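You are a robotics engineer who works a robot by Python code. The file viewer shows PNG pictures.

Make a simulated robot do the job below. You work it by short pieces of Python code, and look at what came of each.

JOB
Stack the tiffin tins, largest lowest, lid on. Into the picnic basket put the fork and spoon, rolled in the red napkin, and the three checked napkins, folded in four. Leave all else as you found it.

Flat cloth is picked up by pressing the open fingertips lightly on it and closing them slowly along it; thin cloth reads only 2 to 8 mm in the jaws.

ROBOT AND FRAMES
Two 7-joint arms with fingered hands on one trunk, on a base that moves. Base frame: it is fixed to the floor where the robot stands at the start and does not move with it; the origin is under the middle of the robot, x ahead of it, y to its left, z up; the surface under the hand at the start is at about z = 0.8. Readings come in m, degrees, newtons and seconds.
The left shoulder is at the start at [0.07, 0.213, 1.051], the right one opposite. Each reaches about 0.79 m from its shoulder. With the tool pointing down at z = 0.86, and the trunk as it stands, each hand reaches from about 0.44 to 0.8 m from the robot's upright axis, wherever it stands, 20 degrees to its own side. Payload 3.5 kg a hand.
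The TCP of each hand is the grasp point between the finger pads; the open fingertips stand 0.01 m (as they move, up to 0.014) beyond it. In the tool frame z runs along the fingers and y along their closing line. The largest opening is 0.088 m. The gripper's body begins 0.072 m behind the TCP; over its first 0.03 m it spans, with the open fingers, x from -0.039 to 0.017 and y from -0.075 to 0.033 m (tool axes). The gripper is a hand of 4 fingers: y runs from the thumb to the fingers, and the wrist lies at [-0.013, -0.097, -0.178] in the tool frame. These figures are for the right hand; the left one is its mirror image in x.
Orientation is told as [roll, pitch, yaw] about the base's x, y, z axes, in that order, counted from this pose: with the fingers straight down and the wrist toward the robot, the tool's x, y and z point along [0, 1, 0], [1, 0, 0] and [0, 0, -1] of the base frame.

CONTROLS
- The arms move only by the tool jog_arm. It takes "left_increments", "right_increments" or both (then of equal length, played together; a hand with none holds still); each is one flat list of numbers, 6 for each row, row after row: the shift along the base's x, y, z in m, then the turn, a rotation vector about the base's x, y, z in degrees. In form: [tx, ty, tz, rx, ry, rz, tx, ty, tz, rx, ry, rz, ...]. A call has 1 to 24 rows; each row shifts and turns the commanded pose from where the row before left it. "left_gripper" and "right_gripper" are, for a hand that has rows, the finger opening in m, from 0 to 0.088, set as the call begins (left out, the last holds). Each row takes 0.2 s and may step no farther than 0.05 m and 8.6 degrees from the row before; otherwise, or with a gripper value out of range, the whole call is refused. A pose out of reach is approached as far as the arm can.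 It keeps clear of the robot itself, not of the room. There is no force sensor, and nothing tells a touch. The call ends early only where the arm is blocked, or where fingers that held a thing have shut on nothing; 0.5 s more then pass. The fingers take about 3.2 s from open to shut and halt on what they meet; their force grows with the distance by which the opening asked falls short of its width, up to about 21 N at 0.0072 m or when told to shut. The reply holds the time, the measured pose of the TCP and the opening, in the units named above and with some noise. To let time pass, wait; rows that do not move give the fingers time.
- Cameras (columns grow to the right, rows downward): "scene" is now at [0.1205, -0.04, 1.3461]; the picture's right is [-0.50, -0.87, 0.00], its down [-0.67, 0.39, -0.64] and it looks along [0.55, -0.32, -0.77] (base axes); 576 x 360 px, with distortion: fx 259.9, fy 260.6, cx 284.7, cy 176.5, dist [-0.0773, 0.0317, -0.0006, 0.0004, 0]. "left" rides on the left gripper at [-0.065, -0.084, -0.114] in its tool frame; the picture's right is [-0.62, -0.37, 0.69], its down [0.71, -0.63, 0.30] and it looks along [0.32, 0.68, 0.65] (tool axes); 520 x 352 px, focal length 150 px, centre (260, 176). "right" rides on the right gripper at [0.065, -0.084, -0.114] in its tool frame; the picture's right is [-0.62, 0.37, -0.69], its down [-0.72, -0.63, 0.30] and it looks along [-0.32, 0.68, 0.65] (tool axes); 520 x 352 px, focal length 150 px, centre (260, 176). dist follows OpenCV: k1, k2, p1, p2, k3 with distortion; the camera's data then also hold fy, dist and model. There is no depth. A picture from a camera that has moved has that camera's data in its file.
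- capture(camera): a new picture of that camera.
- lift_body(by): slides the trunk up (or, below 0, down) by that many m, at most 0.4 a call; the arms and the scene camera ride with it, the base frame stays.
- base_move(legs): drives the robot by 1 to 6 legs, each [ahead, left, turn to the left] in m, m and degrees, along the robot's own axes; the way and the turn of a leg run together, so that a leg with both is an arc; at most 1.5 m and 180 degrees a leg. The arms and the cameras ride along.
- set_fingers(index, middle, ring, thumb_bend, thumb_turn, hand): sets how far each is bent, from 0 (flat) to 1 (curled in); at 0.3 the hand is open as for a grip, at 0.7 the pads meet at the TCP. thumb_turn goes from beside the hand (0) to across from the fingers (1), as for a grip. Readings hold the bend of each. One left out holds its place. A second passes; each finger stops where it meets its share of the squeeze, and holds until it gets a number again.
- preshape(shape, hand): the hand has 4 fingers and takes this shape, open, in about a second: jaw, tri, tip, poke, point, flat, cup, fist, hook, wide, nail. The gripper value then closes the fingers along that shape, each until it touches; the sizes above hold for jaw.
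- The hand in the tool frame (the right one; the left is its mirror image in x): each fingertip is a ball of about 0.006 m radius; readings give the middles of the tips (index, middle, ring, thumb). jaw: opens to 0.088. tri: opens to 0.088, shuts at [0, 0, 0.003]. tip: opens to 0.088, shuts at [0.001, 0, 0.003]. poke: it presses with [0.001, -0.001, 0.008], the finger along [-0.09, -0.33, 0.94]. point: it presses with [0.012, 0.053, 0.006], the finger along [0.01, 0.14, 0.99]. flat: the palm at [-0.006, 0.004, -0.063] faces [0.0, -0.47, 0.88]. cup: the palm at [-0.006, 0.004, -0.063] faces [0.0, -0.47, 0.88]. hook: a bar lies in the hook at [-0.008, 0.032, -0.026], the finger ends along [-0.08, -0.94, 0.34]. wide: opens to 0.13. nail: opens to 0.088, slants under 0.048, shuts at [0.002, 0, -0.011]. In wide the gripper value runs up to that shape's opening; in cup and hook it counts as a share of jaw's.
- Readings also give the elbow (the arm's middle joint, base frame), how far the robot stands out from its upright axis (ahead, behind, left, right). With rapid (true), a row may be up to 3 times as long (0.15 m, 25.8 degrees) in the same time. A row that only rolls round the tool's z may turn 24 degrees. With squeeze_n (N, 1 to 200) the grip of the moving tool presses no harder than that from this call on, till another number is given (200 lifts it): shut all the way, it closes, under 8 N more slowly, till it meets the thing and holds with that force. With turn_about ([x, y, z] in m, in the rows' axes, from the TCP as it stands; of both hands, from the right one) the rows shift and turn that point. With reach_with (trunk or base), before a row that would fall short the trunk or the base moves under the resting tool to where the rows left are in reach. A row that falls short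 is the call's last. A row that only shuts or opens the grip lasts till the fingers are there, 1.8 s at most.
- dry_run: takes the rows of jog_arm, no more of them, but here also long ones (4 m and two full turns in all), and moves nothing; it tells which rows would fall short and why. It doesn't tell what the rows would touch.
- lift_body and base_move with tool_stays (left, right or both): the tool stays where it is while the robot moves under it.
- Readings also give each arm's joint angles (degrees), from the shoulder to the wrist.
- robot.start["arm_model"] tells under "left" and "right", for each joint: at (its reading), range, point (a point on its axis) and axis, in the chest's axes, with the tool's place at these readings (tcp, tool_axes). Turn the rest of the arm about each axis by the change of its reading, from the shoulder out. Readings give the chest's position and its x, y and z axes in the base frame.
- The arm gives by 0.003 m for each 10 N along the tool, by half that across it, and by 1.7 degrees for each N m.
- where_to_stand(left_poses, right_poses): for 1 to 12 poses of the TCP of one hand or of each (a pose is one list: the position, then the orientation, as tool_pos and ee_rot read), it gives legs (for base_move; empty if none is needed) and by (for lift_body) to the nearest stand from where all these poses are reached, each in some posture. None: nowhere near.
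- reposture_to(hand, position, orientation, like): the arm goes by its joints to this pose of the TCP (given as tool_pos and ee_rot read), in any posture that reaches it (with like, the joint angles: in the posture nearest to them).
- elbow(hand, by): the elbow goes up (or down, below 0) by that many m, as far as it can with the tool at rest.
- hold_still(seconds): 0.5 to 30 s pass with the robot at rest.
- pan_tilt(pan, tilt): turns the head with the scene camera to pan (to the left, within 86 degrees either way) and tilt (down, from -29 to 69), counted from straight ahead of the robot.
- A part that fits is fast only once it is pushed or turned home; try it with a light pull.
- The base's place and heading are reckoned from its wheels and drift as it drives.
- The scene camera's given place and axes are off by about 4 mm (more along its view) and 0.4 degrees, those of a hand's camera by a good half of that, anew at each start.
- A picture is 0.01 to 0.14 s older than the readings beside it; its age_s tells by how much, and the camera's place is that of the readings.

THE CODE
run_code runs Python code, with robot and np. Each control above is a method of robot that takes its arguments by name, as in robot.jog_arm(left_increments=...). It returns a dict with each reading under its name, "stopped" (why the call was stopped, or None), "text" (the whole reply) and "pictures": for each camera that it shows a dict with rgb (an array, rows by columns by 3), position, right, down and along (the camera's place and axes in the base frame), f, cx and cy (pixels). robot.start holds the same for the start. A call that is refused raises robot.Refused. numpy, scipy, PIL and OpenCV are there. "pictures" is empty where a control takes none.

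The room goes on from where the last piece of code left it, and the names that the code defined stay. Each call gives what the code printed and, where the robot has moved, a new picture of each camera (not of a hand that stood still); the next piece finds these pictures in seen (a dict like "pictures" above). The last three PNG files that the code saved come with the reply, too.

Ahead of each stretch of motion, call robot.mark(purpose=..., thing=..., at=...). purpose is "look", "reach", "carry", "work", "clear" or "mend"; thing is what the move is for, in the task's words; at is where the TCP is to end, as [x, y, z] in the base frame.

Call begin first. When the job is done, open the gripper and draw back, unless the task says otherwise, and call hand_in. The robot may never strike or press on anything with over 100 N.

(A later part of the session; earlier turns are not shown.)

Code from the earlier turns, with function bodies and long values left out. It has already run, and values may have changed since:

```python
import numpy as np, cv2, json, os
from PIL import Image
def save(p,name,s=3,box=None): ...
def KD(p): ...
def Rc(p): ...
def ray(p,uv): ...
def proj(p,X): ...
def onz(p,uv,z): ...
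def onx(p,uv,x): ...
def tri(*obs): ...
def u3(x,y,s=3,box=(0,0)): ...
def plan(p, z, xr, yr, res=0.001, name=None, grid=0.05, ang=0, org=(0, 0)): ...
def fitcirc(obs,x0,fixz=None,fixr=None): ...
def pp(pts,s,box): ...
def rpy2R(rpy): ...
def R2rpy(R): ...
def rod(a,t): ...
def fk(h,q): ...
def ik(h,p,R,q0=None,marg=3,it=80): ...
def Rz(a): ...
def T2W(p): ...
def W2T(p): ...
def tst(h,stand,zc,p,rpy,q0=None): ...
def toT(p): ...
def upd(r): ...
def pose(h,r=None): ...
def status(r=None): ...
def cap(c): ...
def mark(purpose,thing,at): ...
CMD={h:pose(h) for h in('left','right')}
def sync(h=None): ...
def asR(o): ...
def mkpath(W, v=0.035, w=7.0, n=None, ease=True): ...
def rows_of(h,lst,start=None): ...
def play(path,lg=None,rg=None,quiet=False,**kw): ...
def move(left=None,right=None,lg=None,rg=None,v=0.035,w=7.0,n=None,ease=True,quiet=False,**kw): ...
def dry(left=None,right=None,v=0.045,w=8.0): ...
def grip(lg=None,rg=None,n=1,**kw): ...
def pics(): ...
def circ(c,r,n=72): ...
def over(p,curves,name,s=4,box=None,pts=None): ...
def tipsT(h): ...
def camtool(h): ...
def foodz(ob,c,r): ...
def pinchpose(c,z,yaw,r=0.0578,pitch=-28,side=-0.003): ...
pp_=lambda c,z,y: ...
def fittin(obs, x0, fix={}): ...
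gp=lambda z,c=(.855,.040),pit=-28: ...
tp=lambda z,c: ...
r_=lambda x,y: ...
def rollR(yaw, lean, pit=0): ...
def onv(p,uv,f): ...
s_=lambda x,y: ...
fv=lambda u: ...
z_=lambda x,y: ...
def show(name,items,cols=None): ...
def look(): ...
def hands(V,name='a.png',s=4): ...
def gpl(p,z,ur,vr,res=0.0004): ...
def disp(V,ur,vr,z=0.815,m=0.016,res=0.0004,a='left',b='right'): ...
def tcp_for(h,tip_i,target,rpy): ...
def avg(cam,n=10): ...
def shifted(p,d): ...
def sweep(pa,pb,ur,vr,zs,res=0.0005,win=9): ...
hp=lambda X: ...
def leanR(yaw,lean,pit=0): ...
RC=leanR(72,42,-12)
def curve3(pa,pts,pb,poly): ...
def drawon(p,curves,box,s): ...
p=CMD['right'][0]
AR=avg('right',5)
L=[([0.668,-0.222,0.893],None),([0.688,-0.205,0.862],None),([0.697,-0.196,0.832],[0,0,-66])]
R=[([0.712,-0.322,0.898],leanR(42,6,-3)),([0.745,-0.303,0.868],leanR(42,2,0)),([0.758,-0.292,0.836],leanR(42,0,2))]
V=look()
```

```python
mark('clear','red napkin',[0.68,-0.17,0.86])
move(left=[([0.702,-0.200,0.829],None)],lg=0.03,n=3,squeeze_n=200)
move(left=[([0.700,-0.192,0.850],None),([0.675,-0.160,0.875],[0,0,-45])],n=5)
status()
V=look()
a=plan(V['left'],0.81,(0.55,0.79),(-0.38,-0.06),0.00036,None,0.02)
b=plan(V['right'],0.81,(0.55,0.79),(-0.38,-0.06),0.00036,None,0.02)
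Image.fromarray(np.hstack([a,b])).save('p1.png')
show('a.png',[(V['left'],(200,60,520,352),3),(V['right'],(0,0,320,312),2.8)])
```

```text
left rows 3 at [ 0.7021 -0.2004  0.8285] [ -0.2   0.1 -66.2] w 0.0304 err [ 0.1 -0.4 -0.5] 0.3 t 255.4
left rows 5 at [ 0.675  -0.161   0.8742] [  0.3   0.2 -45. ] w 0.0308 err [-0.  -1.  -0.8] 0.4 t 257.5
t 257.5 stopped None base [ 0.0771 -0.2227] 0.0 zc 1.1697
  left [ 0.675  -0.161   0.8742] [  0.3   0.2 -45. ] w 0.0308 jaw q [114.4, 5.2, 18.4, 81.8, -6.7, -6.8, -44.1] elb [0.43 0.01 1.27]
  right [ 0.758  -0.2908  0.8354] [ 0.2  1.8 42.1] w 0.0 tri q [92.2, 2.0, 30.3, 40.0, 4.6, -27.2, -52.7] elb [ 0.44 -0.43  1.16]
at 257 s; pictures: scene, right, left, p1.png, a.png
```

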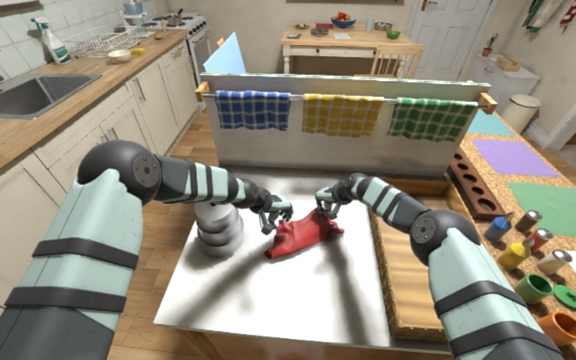

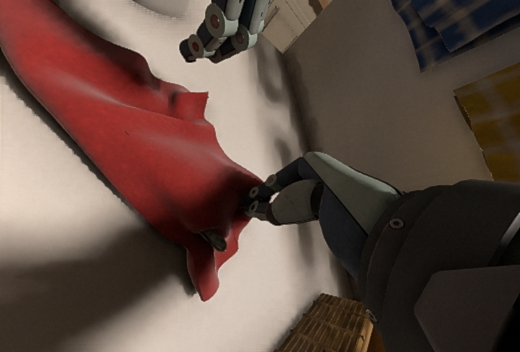

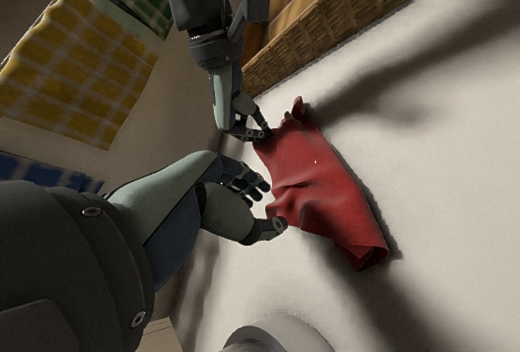

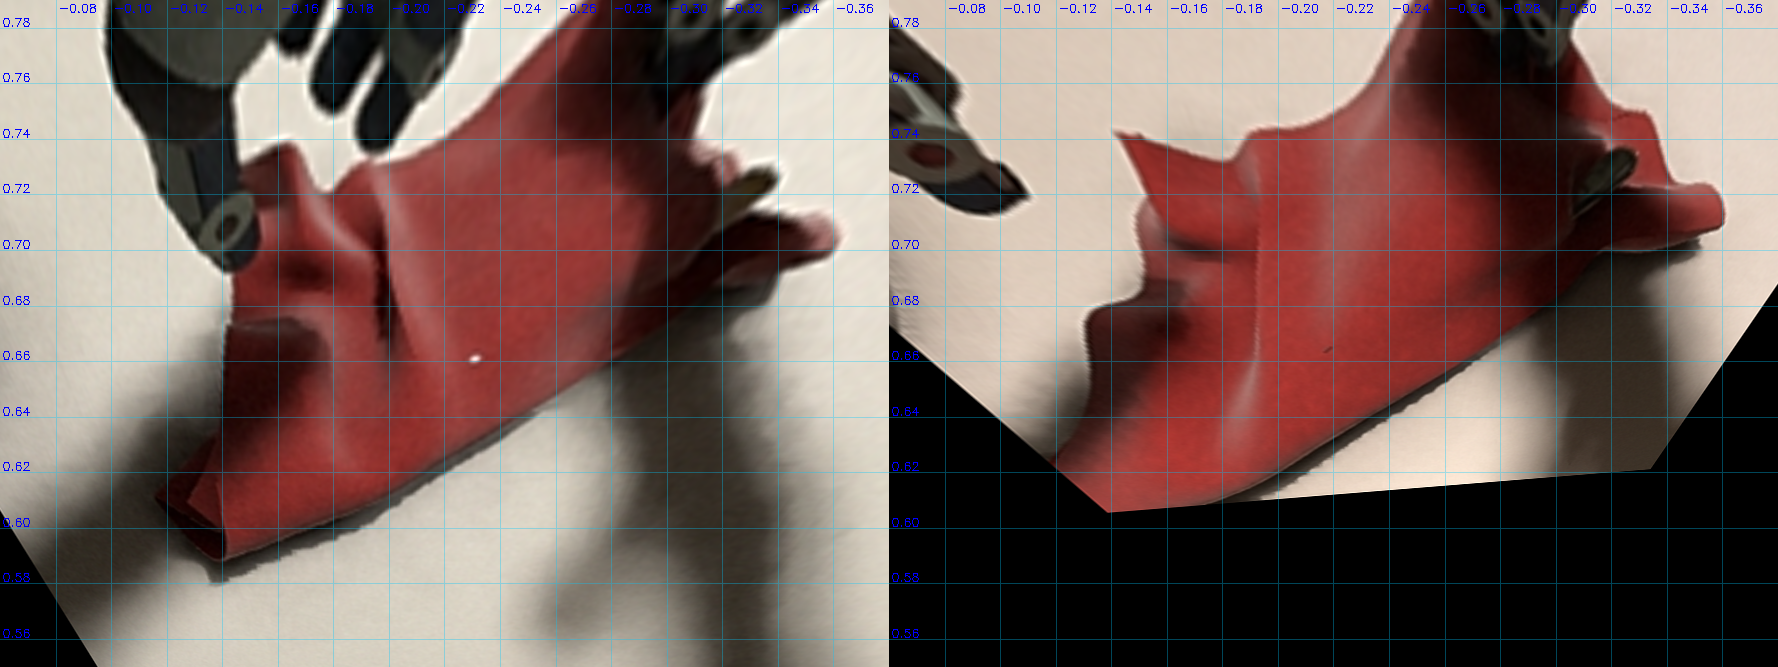

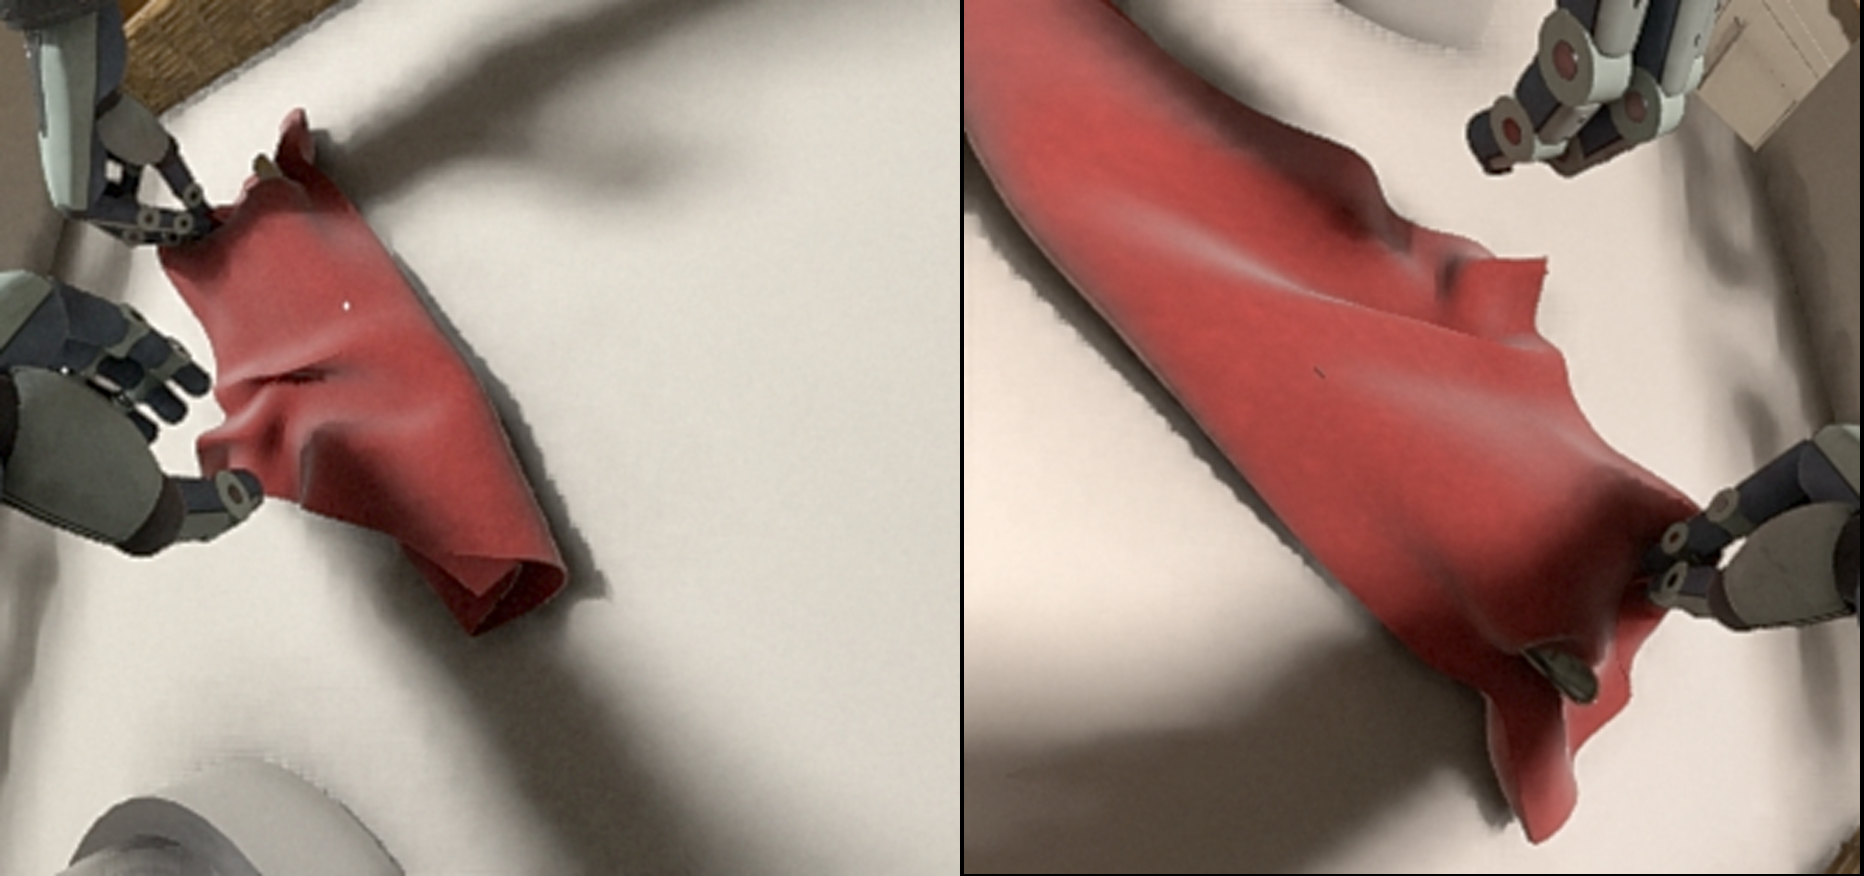

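```python
mark('clear','red napkin',[0.757,-0.305,0.822])
move(right=[([0.758,-0.303,0.821],None)],n=2)
move(right=[([0.760,-0.303,0.823],None)],rg=0.03,n=2,squeeze_n=200)
mark('reach','fork and spoon rolled in the red napkin',[0.665,-0.235,0.875])
L=[([0.655,-0.170,0.878],[0,0,-20]),([0.626,-0.180,0.878],leanR(18,6))]
R=[([0.752,-0.303,0.856],None),([0.705,-0.292,0.878],leanR(40,-6))]
dry(left=L,right=R)
move(left=L,right=R,lg=0.075,rg=0.075,n=10)
status()
V=look()
a=plan(V['left'],0.81,(0.55,0.80),(-0.38,-0.06),0.00036,None,0.02)
b=plan(V['right'],0.81,(0.55,0.80),(-0.38,-0.06),0.00036,None,0.02)
Image.fromarray(np.hstack([a,b])).save('p1.png')
```

```text
right rows 2 at [ 0.7575 -0.3023  0.8213] [ 0.2  1.7 42.1] w 0.0 err [-0.5  0.7  0.3] 0.4 t 259.0
right rows 2 at [ 0.7591 -0.3035  0.8227] [ 0.2  1.7 42.1] w 0.028 err [-0.9 -0.5 -0.3] 0.4 t 259.9
every row is in reach
left fingertips at the last pose, as now bent (base frame): [[0.606, -0.291, 0.875], [0.604, -0.276, 0.873], [0.602, -0.262, 0.874], [0.563, -0.292, 0.875]]
right fingertips at the last pose, as now bent (base frame): [[0.655, -0.394, 0.876], [0.663, -0.407, 0.874], [0.649, -0.437, 0.922], [0.622, -0.423, 0.876]]
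left rows 10 at [ 0.6259 -0.1811  0.8781] [-5.8  0.  17.9] w 0.0745 err [-0.1 -1.1  0.1] 0.2 t 262.9
right rows 10 at [ 0.704  -0.2924  0.8778] [ 6.  -0.1 40.1] w 0.0738 err [-1.  -0.4 -0.2] 0.1 t 262.9
t 262.9 stopped None base [ 0.0771 -0.2227] 0.0 zc 1.169
  left [ 0.6259 -0.1811  0.8781] [-5.8  0.  17.9] w 0.0745 jaw q [118.0, -6.4, 36.1, 96.3, 44.2, 12.9, 29.7] elb [ 0.42 -0.06  1.28]
  right [ 0.704  -0.2924  0.8778] [ 6.  -0.1 40.1] w 0.0738 tri q [106.0, 13.7, 35.2, 70.2, 6.6, -15.9, -51.2] elb [ 0.43 -0.49  1.23]
at 263 s; pictures: scene, right, left, p1.png
```

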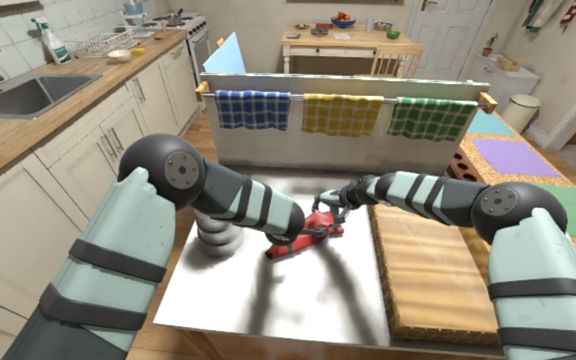

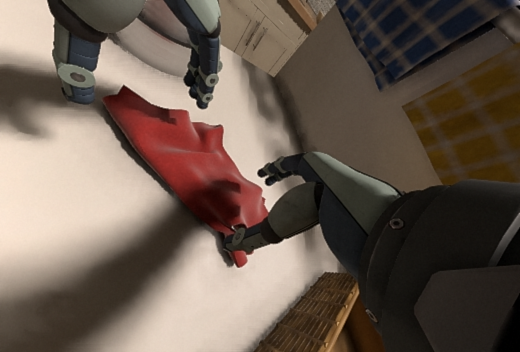

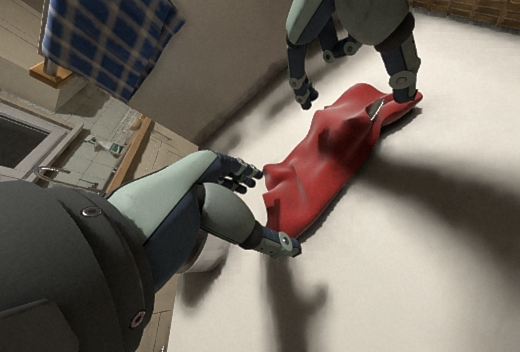

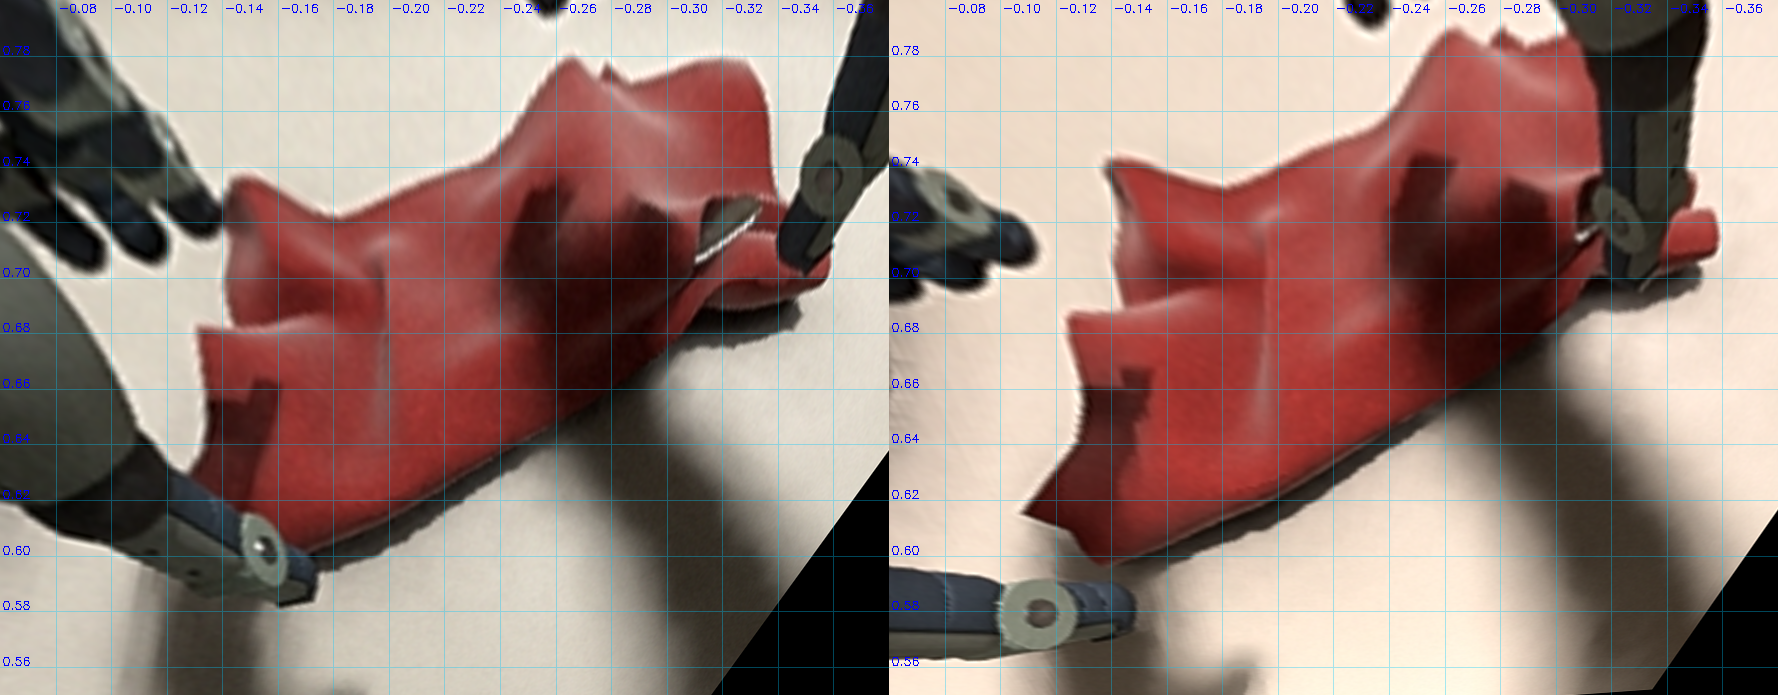

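```python
AL=avg('left',8);AR=avg('right',8)
def calib(AL,AR,ur0,vr0,z=0.80):
    imB=plan(AR,z,ur0,vr0,0.0005,None,0);B=np.log(imB.sum(2).clip(0)+20)
    mk=(imB[...,0]<1.35*imB[...,1])&(imB.sum(2)>40);mk=cv2.erode(mk.astype('u1'),np.ones((9,9)))>0
    res=[]
    for du in np.arange(-0.002,0.016,0.001):
        for dv in np.arange(-0.010,0.006,0.001):
            A=np.log(plan(shifted(AL,[du,dv,0]),z,ur0,vr0,0.0005,None,0).sum(2).clip(0)+20)
            res.append((np.corrcoef(A[mk],B[mk])[0,1],du,dv))
    res.sort(reverse=True);return np.round(res[:5],4)
print(calib(AL,AR,(0.60,0.69),(-0.30,-0.20)))
ur=(0.58,0.80);vr=(-0.38,-0.10);zs=np.arange(0.795,0.85,0.001)
im=plan(AR,0.815,ur,vr,0.0005,None,0);m=(im[...,0]>1.6*im[...,1])&(im[...,0]>30)
for du in(0.002,0.003,0.004,0.005,0.006,0.007,0.008):
    Z,C=sweep(shifted(AL,[du,-0.001,0]),AR,ur,vr,zs,win=8);print(du,C[m].mean(),np.median(Z[m]))
print(AL['position'],AR['position'])
```

```text
[[ 0.9939  0.01   -0.002 ]
 [ 0.9937  0.01   -0.001 ]
 [ 0.9913  0.011  -0.002 ]
 [ 0.9912  0.011  -0.003 ]
 [ 0.9911  0.009  -0.001 ]]
0.002 0.37338755 0.8250000000000001
0.003 0.39311194 0.8250000000000001
0.004 0.41374478 0.8240000000000001
0.005 0.43710366 0.8250000000000001
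0.006 0.46490428 0.8230000000000001
0.007 0.50871336 0.8210000000000001
0.008 0.5694376 0.8200000000000001
[ 0.5625 -0.2577  0.9973] [ 0.6053 -0.3061  0.9991]
at 263 s; pictures: none, as the robot has not moved
```

```python
for du in(0.009,0.010,0.011):
    Z,C=sweep(shifted(AL,[du,-0.0015,0]),AR,ur,vr,zs,win=8);print(du,C[m].mean(),np.median(Z[m]))
Z,C=sweep(shifted(AL,[0.010,-0.0015,0]),AR,ur,vr,zs,win=7)
col=cv2.applyColorMap(((Z-0.80)/0.04*255).clip(0,255).astype('u1'),cv2.COLORMAP_JET)[...,::-1].copy()
col[(C<0.55)|~m]=0
base=plan(AR,0.815,ur,vr,0.0005,None,0.02).clip(0,255).astype('u1')
im2=np.hstack([col,base]);Image.fromarray(cv2.resize(im2,None,fx=1.7,fy=1.7)).save('p1.png')
O=np.array([0.603,-0.135]);ang=np.radians(29);nn=np.array([np.cos(ang),np.sin(ang)]);aa=np.array([np.sin(ang),-np.cos(ang)])
print('    ',' '.join('%3d'%round(s*1000) for s in np.arange(-0.025,0.11,0.005)))
for a_ in np.arange(0.02,0.24,0.015):
    row=[]
    for s in np.arange(-0.025,0.11,0.005):
        q=O+aa*a_+nn*s;i=int((ur[1]-q[0])/0.0005);j=int((vr[1]-q[1])/0.0005)
        ok=0<=i<Z.shape[0] and 0<=j<Z.shape[1]
        row.append('   ' if not(ok and m[i,j]) else '%3d'%((Z[i,j]-0.8)*1000) if C[i,j]>0.55 else '  .')
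    print('%4d'%round(a_*1000),' '.join(row))
```

```text
0.009 0.61113787 0.8220000000000001
0.01 0.66207653 0.8250000000000001
0.011 0.6729039 0.8260000000000001
     -25 -20 -15 -10  -5   0   5  10  15  20  25  30  35  40  45  50  55  60  65  70  75  80  85  90  95 100 105
  20               .   .   .   .   .   .   .   .  25   .                                                        
  35           .   .   .   .   .   .   .  34  33  33  33  34  35  35  -3  -4   .   .                            
  50              37  38  38  37  36  39  40  38  37  36  37  38  39  39  34                                    
  65          33  32  31  30  31  29  29  37  36  36  35  33  30  27  22      19  17  17  17                    
  80          31  29  29  29  27  24  23  23  22  21  20  19  44  17  14  14  12   8  27  25   .   .  34  29  27
  95          30  31  32  32  32  30  28  27   .   .  18  19   .  18  16  14  21  19  16  15   .  13            
 110          26  27  29  30  31  30  29  27  29  25  18  12  27  26   .  33  28  22  13   9                    
 125          -5  28  29  31  32  33  30  23  14   5  -4  18  15   6  -2  -5   .  10   7   9                    
 140          -4  -5   .  27  25  22  29  21  11   3  23  19  14   6  -1  18  15  13   .   .                    
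 155           1  -4  37  34  24  20  13   5  46  40  34  30  30  28  49  46  21      10                        
 170              24  19  26  25   7   2  49  43  37  34  31  49  44  40  35  32  31      28                    
 185              33  26   4   2  -2  35  32  30  29  28  22  16  11   1   .   .  37  33  30  27                
 200                      17   .  31  33  30  26  25  23   .   .  24  -1  -5   .   .   .  41  38  36            
 215                                           .      13  14  14  14  13  12  11      10   .  49                
 230           8   8   .                                  39  38   .   .   6   3   1  -1
at 263 s; pictures: p1.png
```

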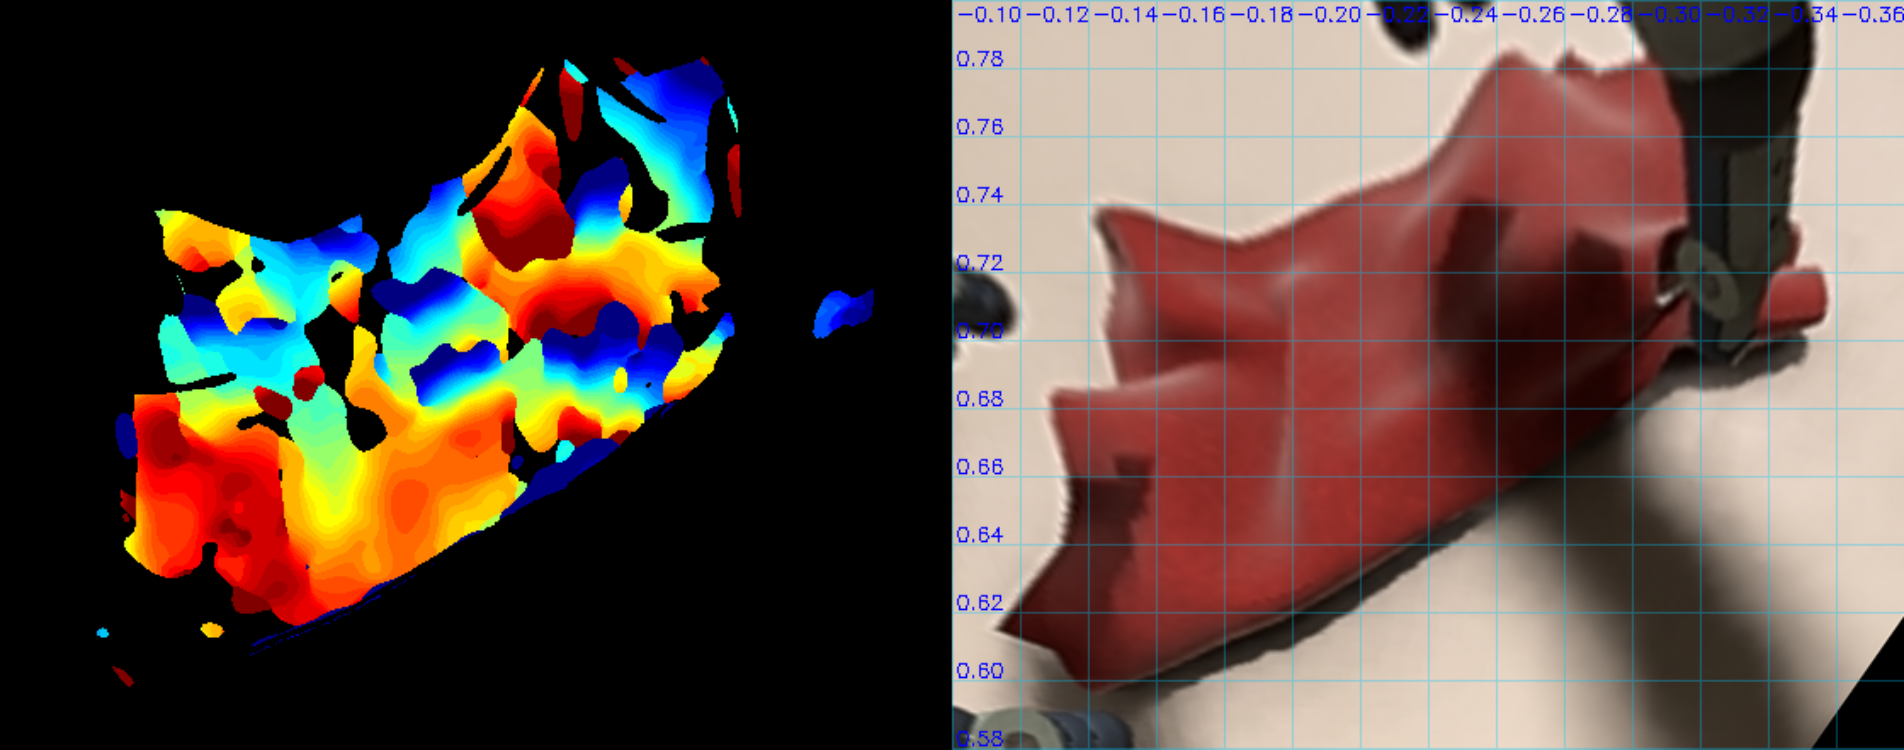

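```python
RL=leanR(19,8);RR=leanR(39,-8)
pl=np.array([0.640,-0.181,0.8135]);pr=np.array([0.709,-0.281,0.8155])
mark('reach','fork and spoon rolled in the red napkin',(pl+pr)/2)
move(left=[(pl+[0,0,0.035],RL),(pl,RL)],right=[(pr+[0,0,0.035],RR),(pr,RR)],lg=0.072,rg=0.08,n=6)
print(tipsT('left'));print(tipsT('right'))
V=look()
show('a.png',[(V['left'],(200,20,520,320),3),(V['right'],(0,20,320,320),3)])
```

```text
left rows 6 at [ 0.6402 -0.1809  0.8136] [-7.6  0.1 18.7] w 0.0721 err [0.2 0.1 0.1] 0.5 t 265.3
right rows 6 at [ 0.7078 -0.2804  0.8156] [ 8.1  0.  39.2] w 0.0798 err [-1.2  0.6  0.1] 0.2 t 265.3
[[ 0.6827 -0.1723  0.8101]
 [ 0.6775 -0.1596  0.8093]
 [ 0.674  -0.1457  0.8105]
 [ 0.5995 -0.1958  0.8113]]
[[ 0.739  -0.2456  0.8138]
 [ 0.7485 -0.2572  0.8116]
 [ 0.7207 -0.3052  0.8601]
 [ 0.6711 -0.3101  0.8137]]
at 265 s; pictures: scene, right, left, a.png
```

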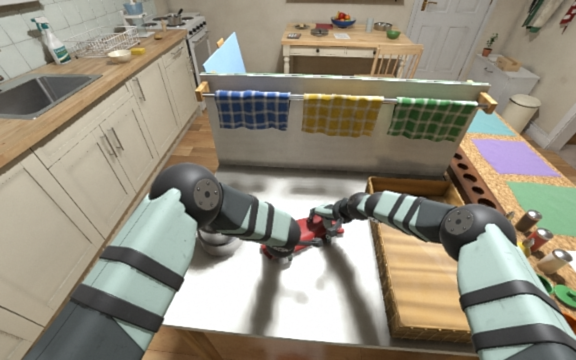

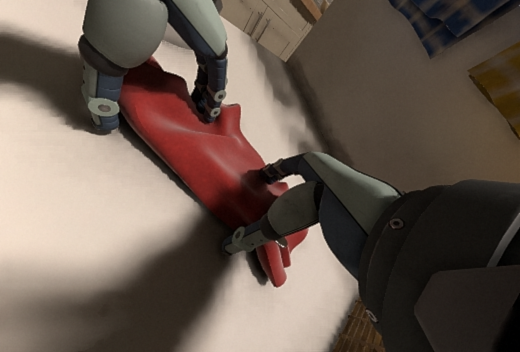

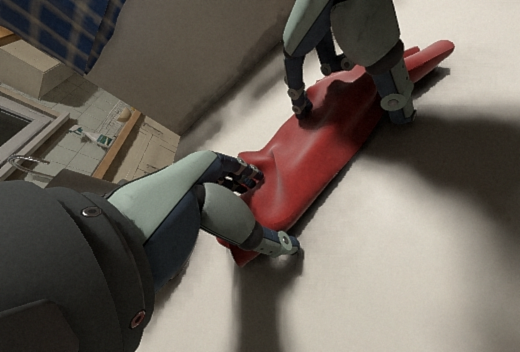

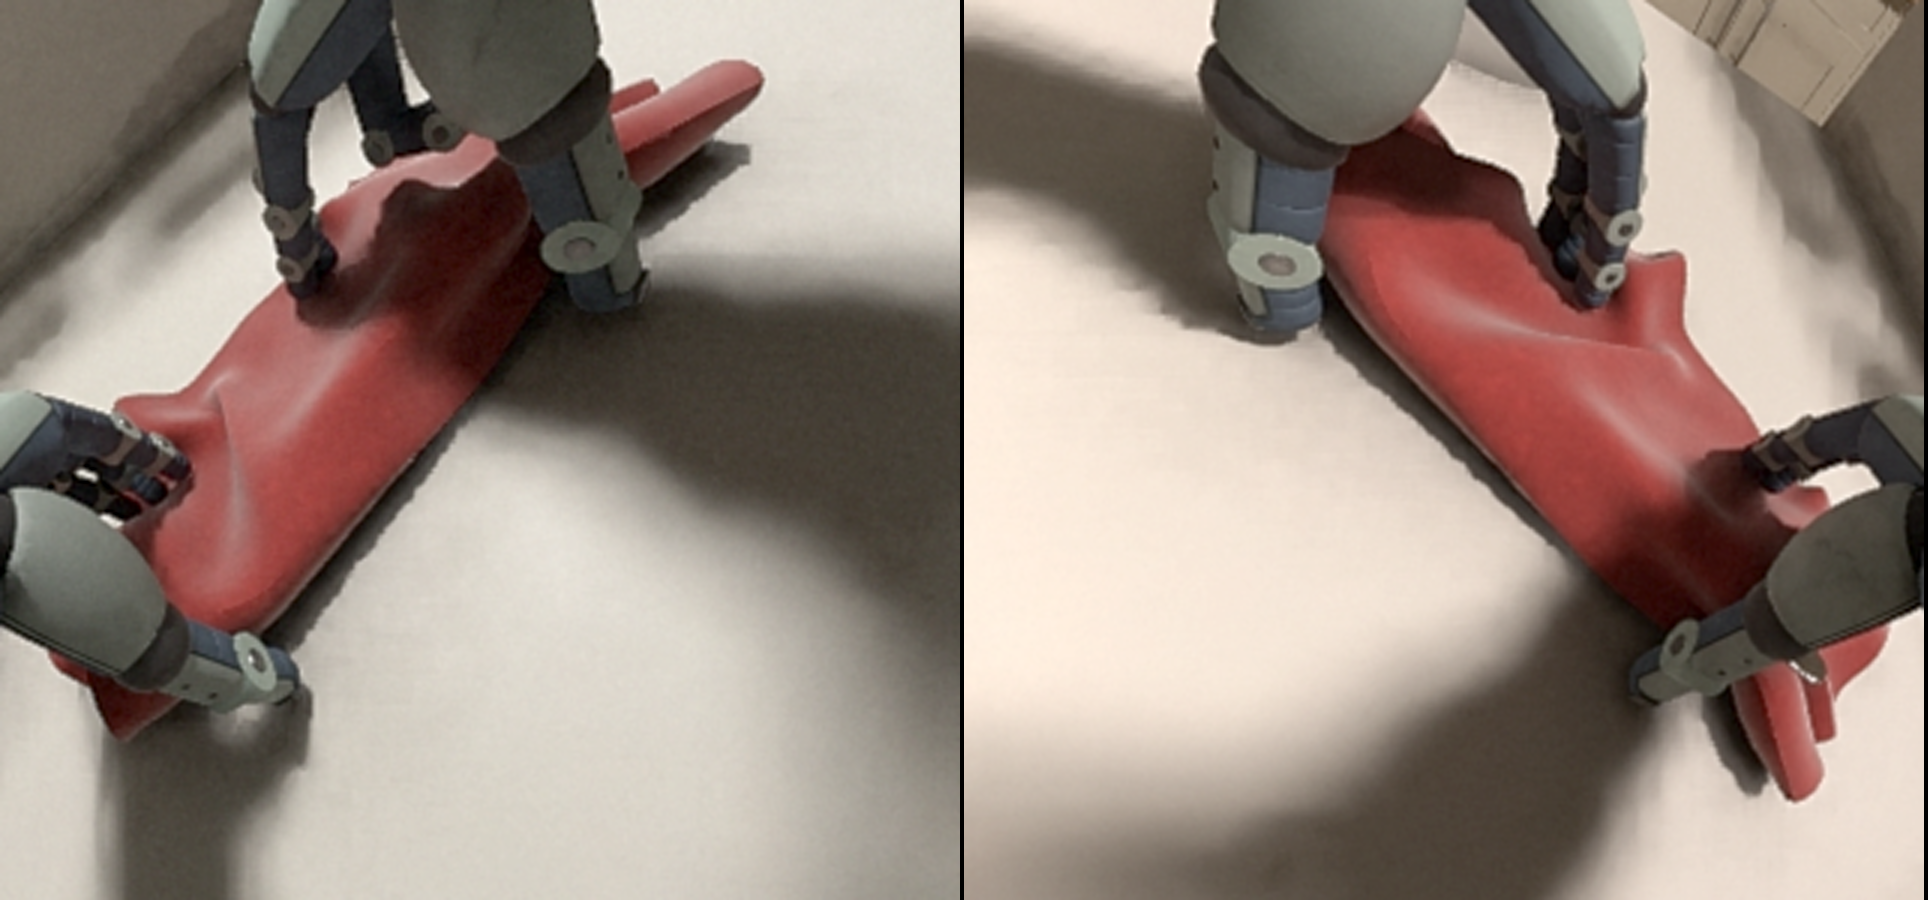

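```python
mark('work','fork and spoon rolled in the red napkin',(pl+pr)/2)
move(left=[(pl+[-0.002,-0.001,-0.0007],None)],right=[(pr+[-0.002,-0.0015,-0.0015],None)],lg=0.0,rg=0.0,n=10,ease=False,squeeze_n=5)
print(tipsT('left'));print(tipsT('right'))
V=look()
show('a.png',[(V['left'],(200,20,520,320),3),(V['right'],(0,20,320,320),3)])
```

```text
left rows 10 at [ 0.6385 -0.1826  0.8128] [-7.6  0.  18.8] w 0.0 err [ 0.5 -0.6 -0. ] 0.4 t 270.8
right rows 10 at [ 0.706  -0.2825  0.8143] [ 8.1  0.  39.1] w 0.0032 err [-1.  -0.   0.3] 0.1 t 270.8
[[ 0.6436 -0.1865  0.8098]
 [ 0.6358 -0.175   0.8094]
 [ 0.6312 -0.1606  0.8104]
 [ 0.6266 -0.1885  0.8098]]
[[ 0.7032 -0.2751  0.8126]
 [ 0.7159 -0.2827  0.8106]
 [ 0.7196 -0.3066  0.8616]
 [ 0.6985 -0.2903  0.8118]]
at 271 s; pictures: scene, right, left, a.png
```

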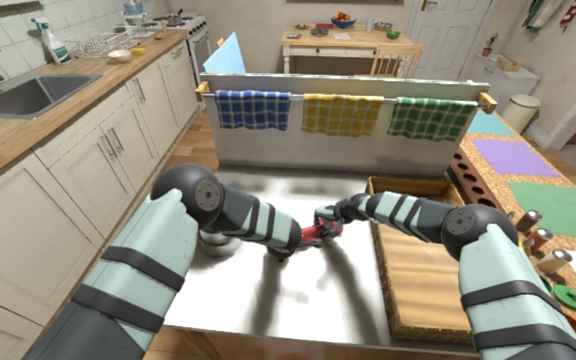

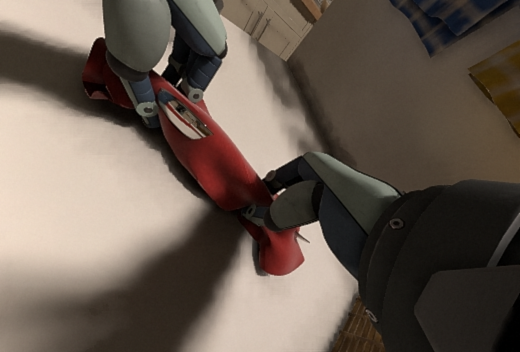

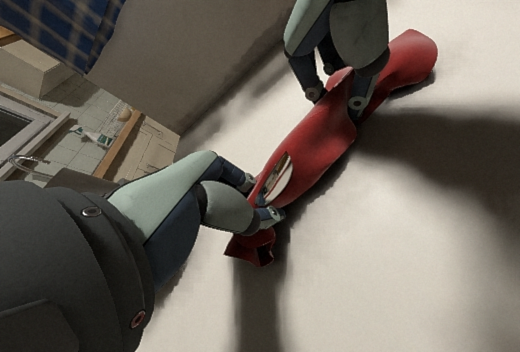

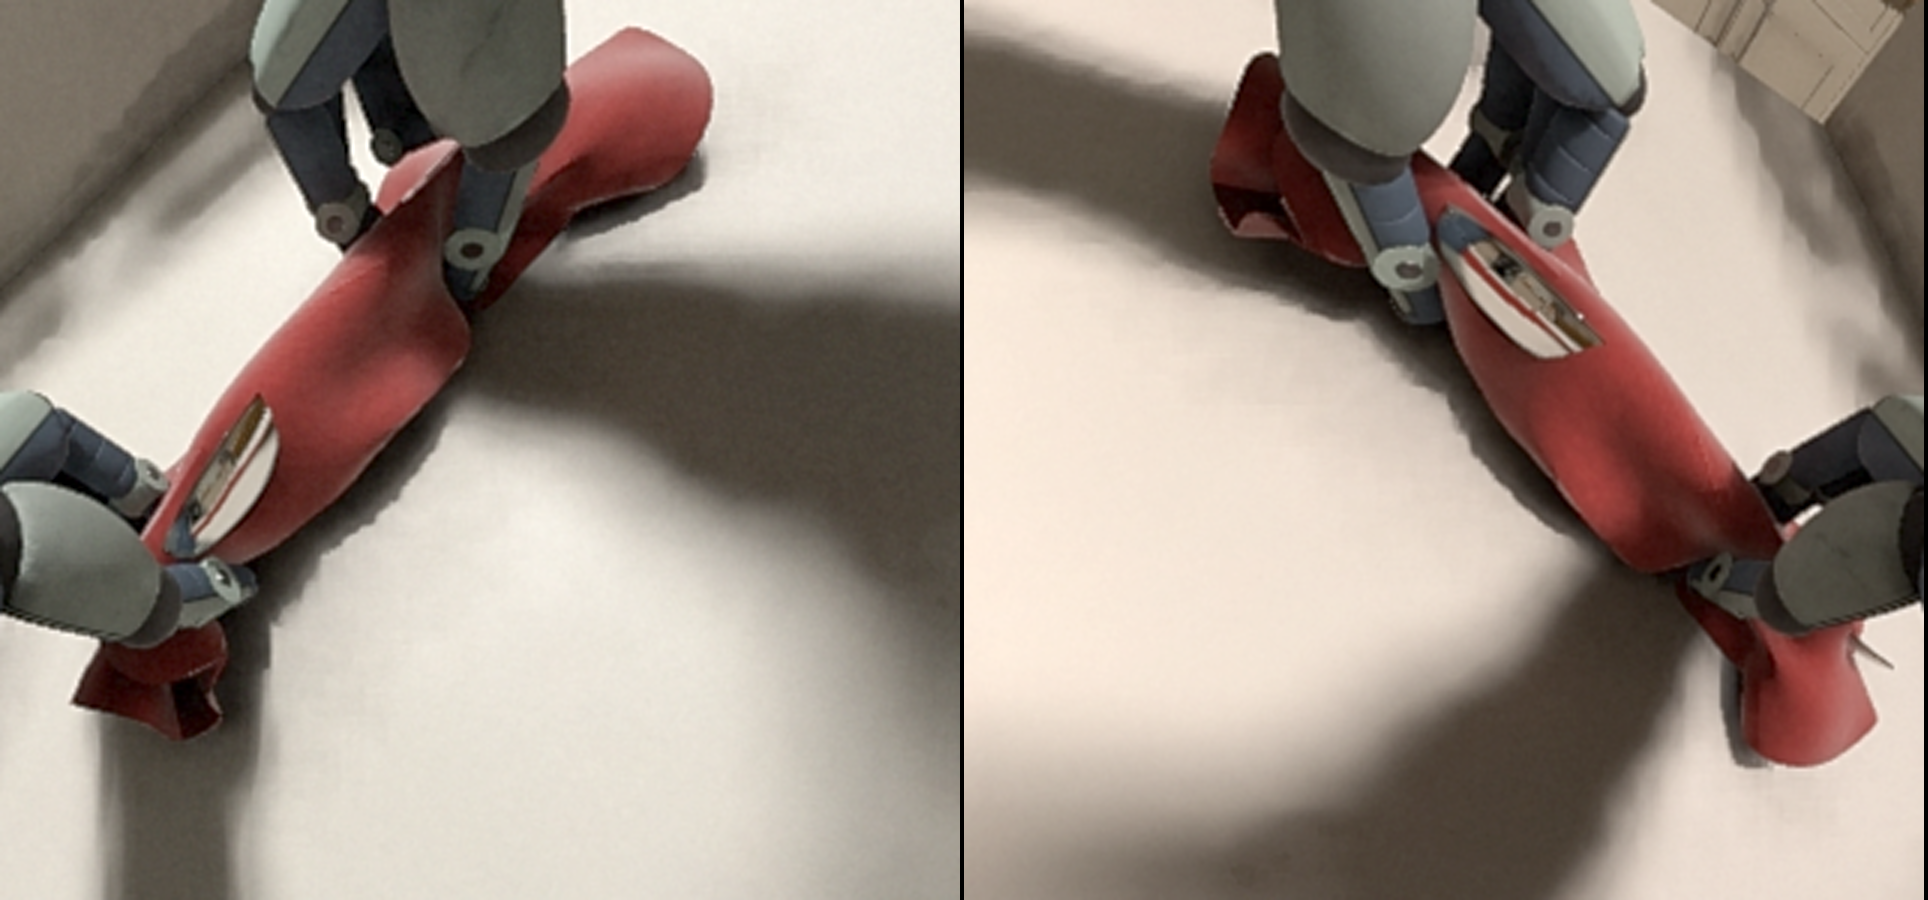

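```python
mark('mend','fork and spoon rolled in the red napkin',(pl+pr)/2)
move(left=[(None,None)],right=[(None,None)],lg=0.045,rg=0.045,n=5,ease=False,squeeze_n=200)
V=look()
show('a.png',[(V['left'],(200,20,520,320),3),(V['right'],(0,20,320,320),3)])
```

```text
left rows 5 at [ 0.6385 -0.1826  0.812 ] [-7.6  0.1 18.8] w 0.0451 err [ 0.5 -0.6 -0.8] 0.5 t 272.8
right rows 5 at [ 0.7063 -0.2821  0.8149] [ 8.   0.  39.2] w 0.0451 err [-0.7  0.4  0.9] 0.2 t 272.8
at 273 s; pictures: scene, right, left, a.png
```

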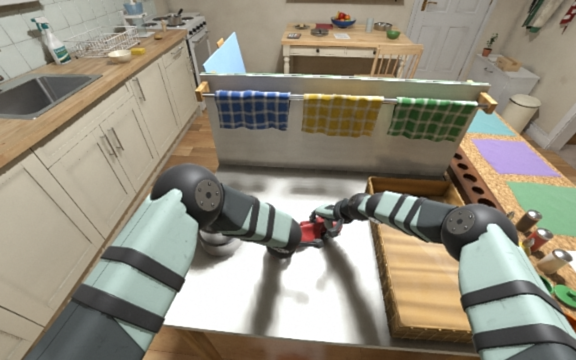

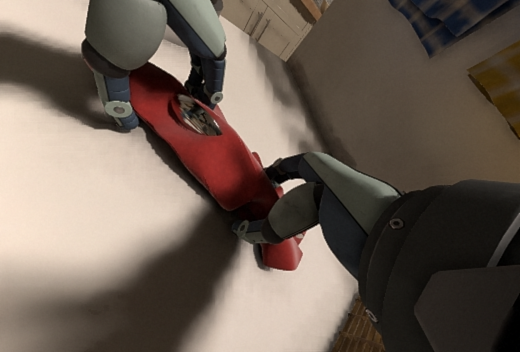

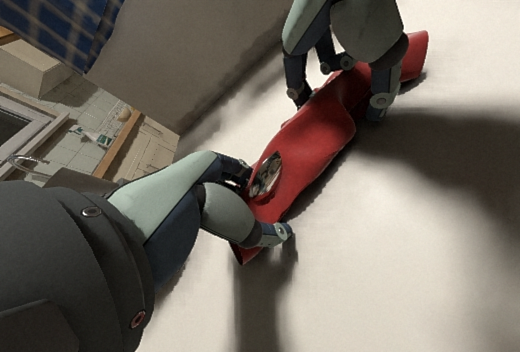

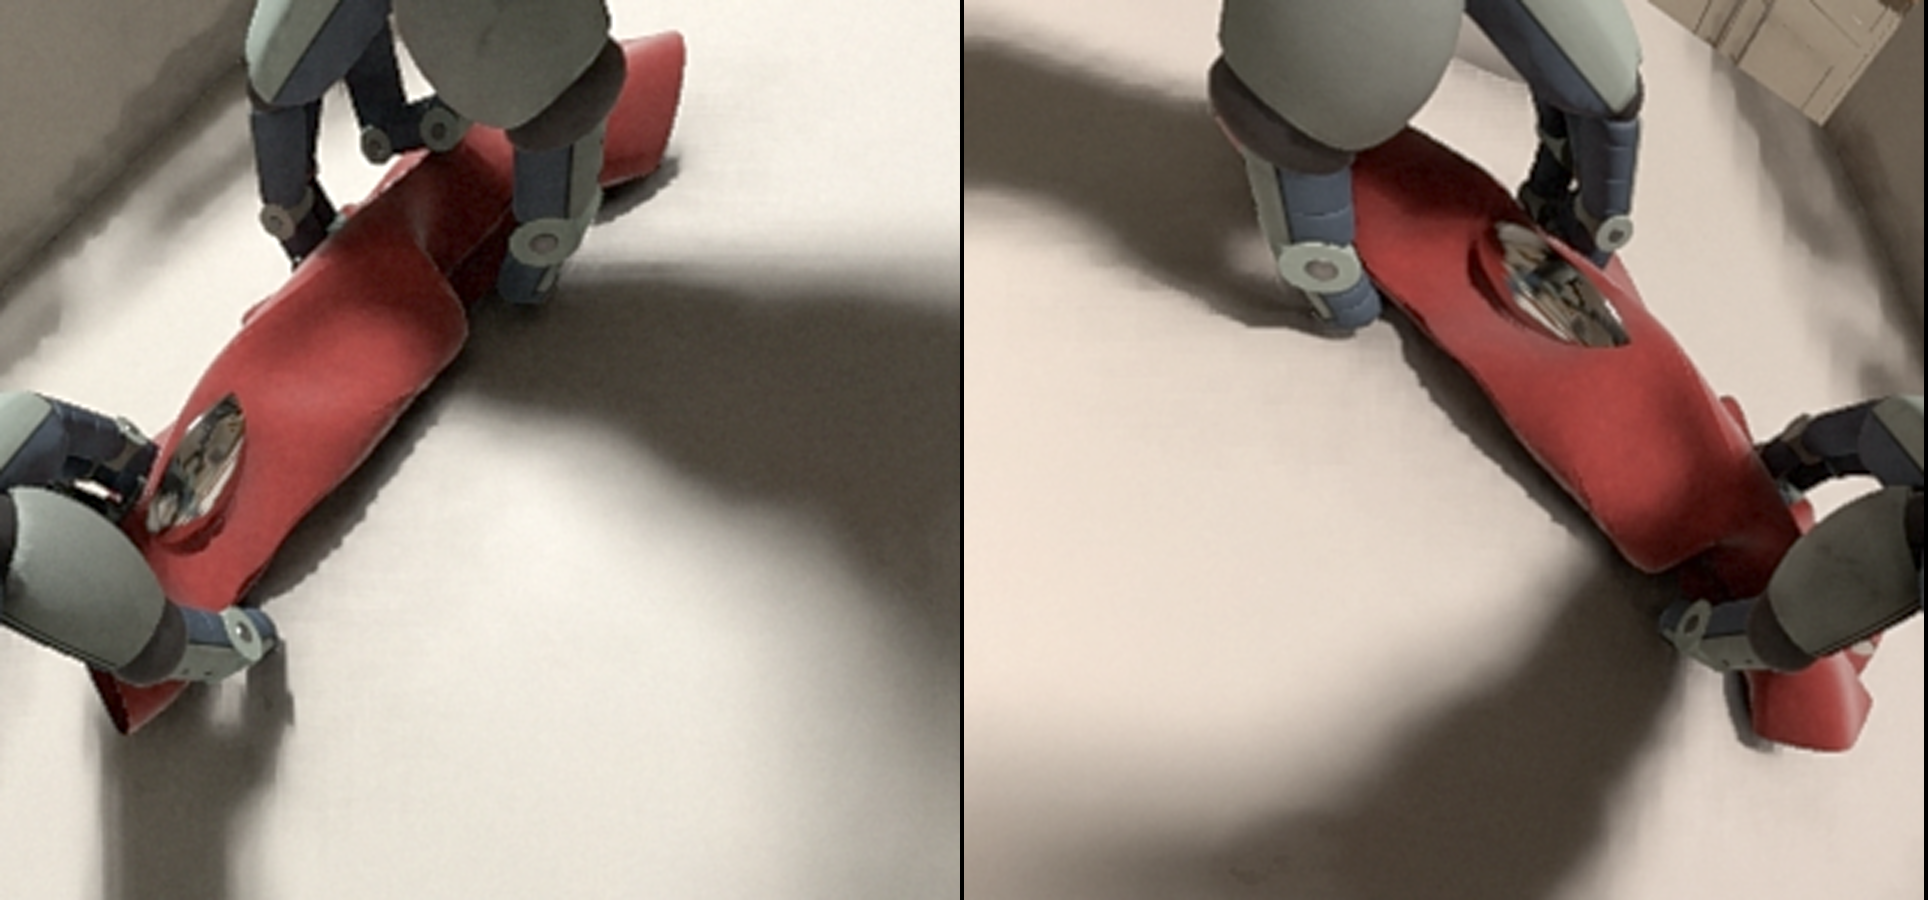

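```python
mark('mend','red napkin',[0.69,-0.23,0.885])
move(left=[(None,None)],right=[(None,None)],lg=0.062,rg=0.062,n=1)
L=[(CMD['left'][0]+[0.002,0,0.04],None),([0.665,-0.150,0.885],leanR(0,2))]
R=[(CMD['right'][0]+[0.002,0,0.04],None),([0.745,-0.305,0.885],leanR(35,-2))]
move(left=L,right=R,n=7)
V=look()
a=plan(V['left'],0.81,(0.55,0.80),(-0.38,-0.06),0.00036,None,0.02)
b=plan(V['right'],0.81,(0.55,0.80),(-0.38,-0.06),0.00036,None,0.02)
Image.fromarray(np.hstack([a,b])).save('p1.png')
show('a.png',[(V['left'],(220,20,500,320),3.2),(V['right'],(0,40,320,340),3.2)])
```

```text
left rows 1 at [ 0.6384 -0.1828  0.812 ] [-7.6  0.1 18.8] w 0.064 err [ 0.4 -0.8 -0.8] 0.5 t 273.9
right rows 1 at [ 0.7061 -0.2825  0.8149] [ 8.  -0.1 39.1] w 0.0619 err [-0.9 -0.   0.9] 0.1 t 273.9
left rows 7 at [ 0.6659 -0.1503  0.8845] [-1.8  0.  -0.1] w 0.064 err [ 0.9 -0.3 -0.5] 0.2 t 276.0
right rows 7 at [ 0.7439 -0.3044  0.8853] [ 2.2 -0.1 35.1] w 0.0605 err [-1.1  0.6  0.3] 0.2 t 276.0
at 276 s; pictures: scene, right, left, p1.png, a.png
```

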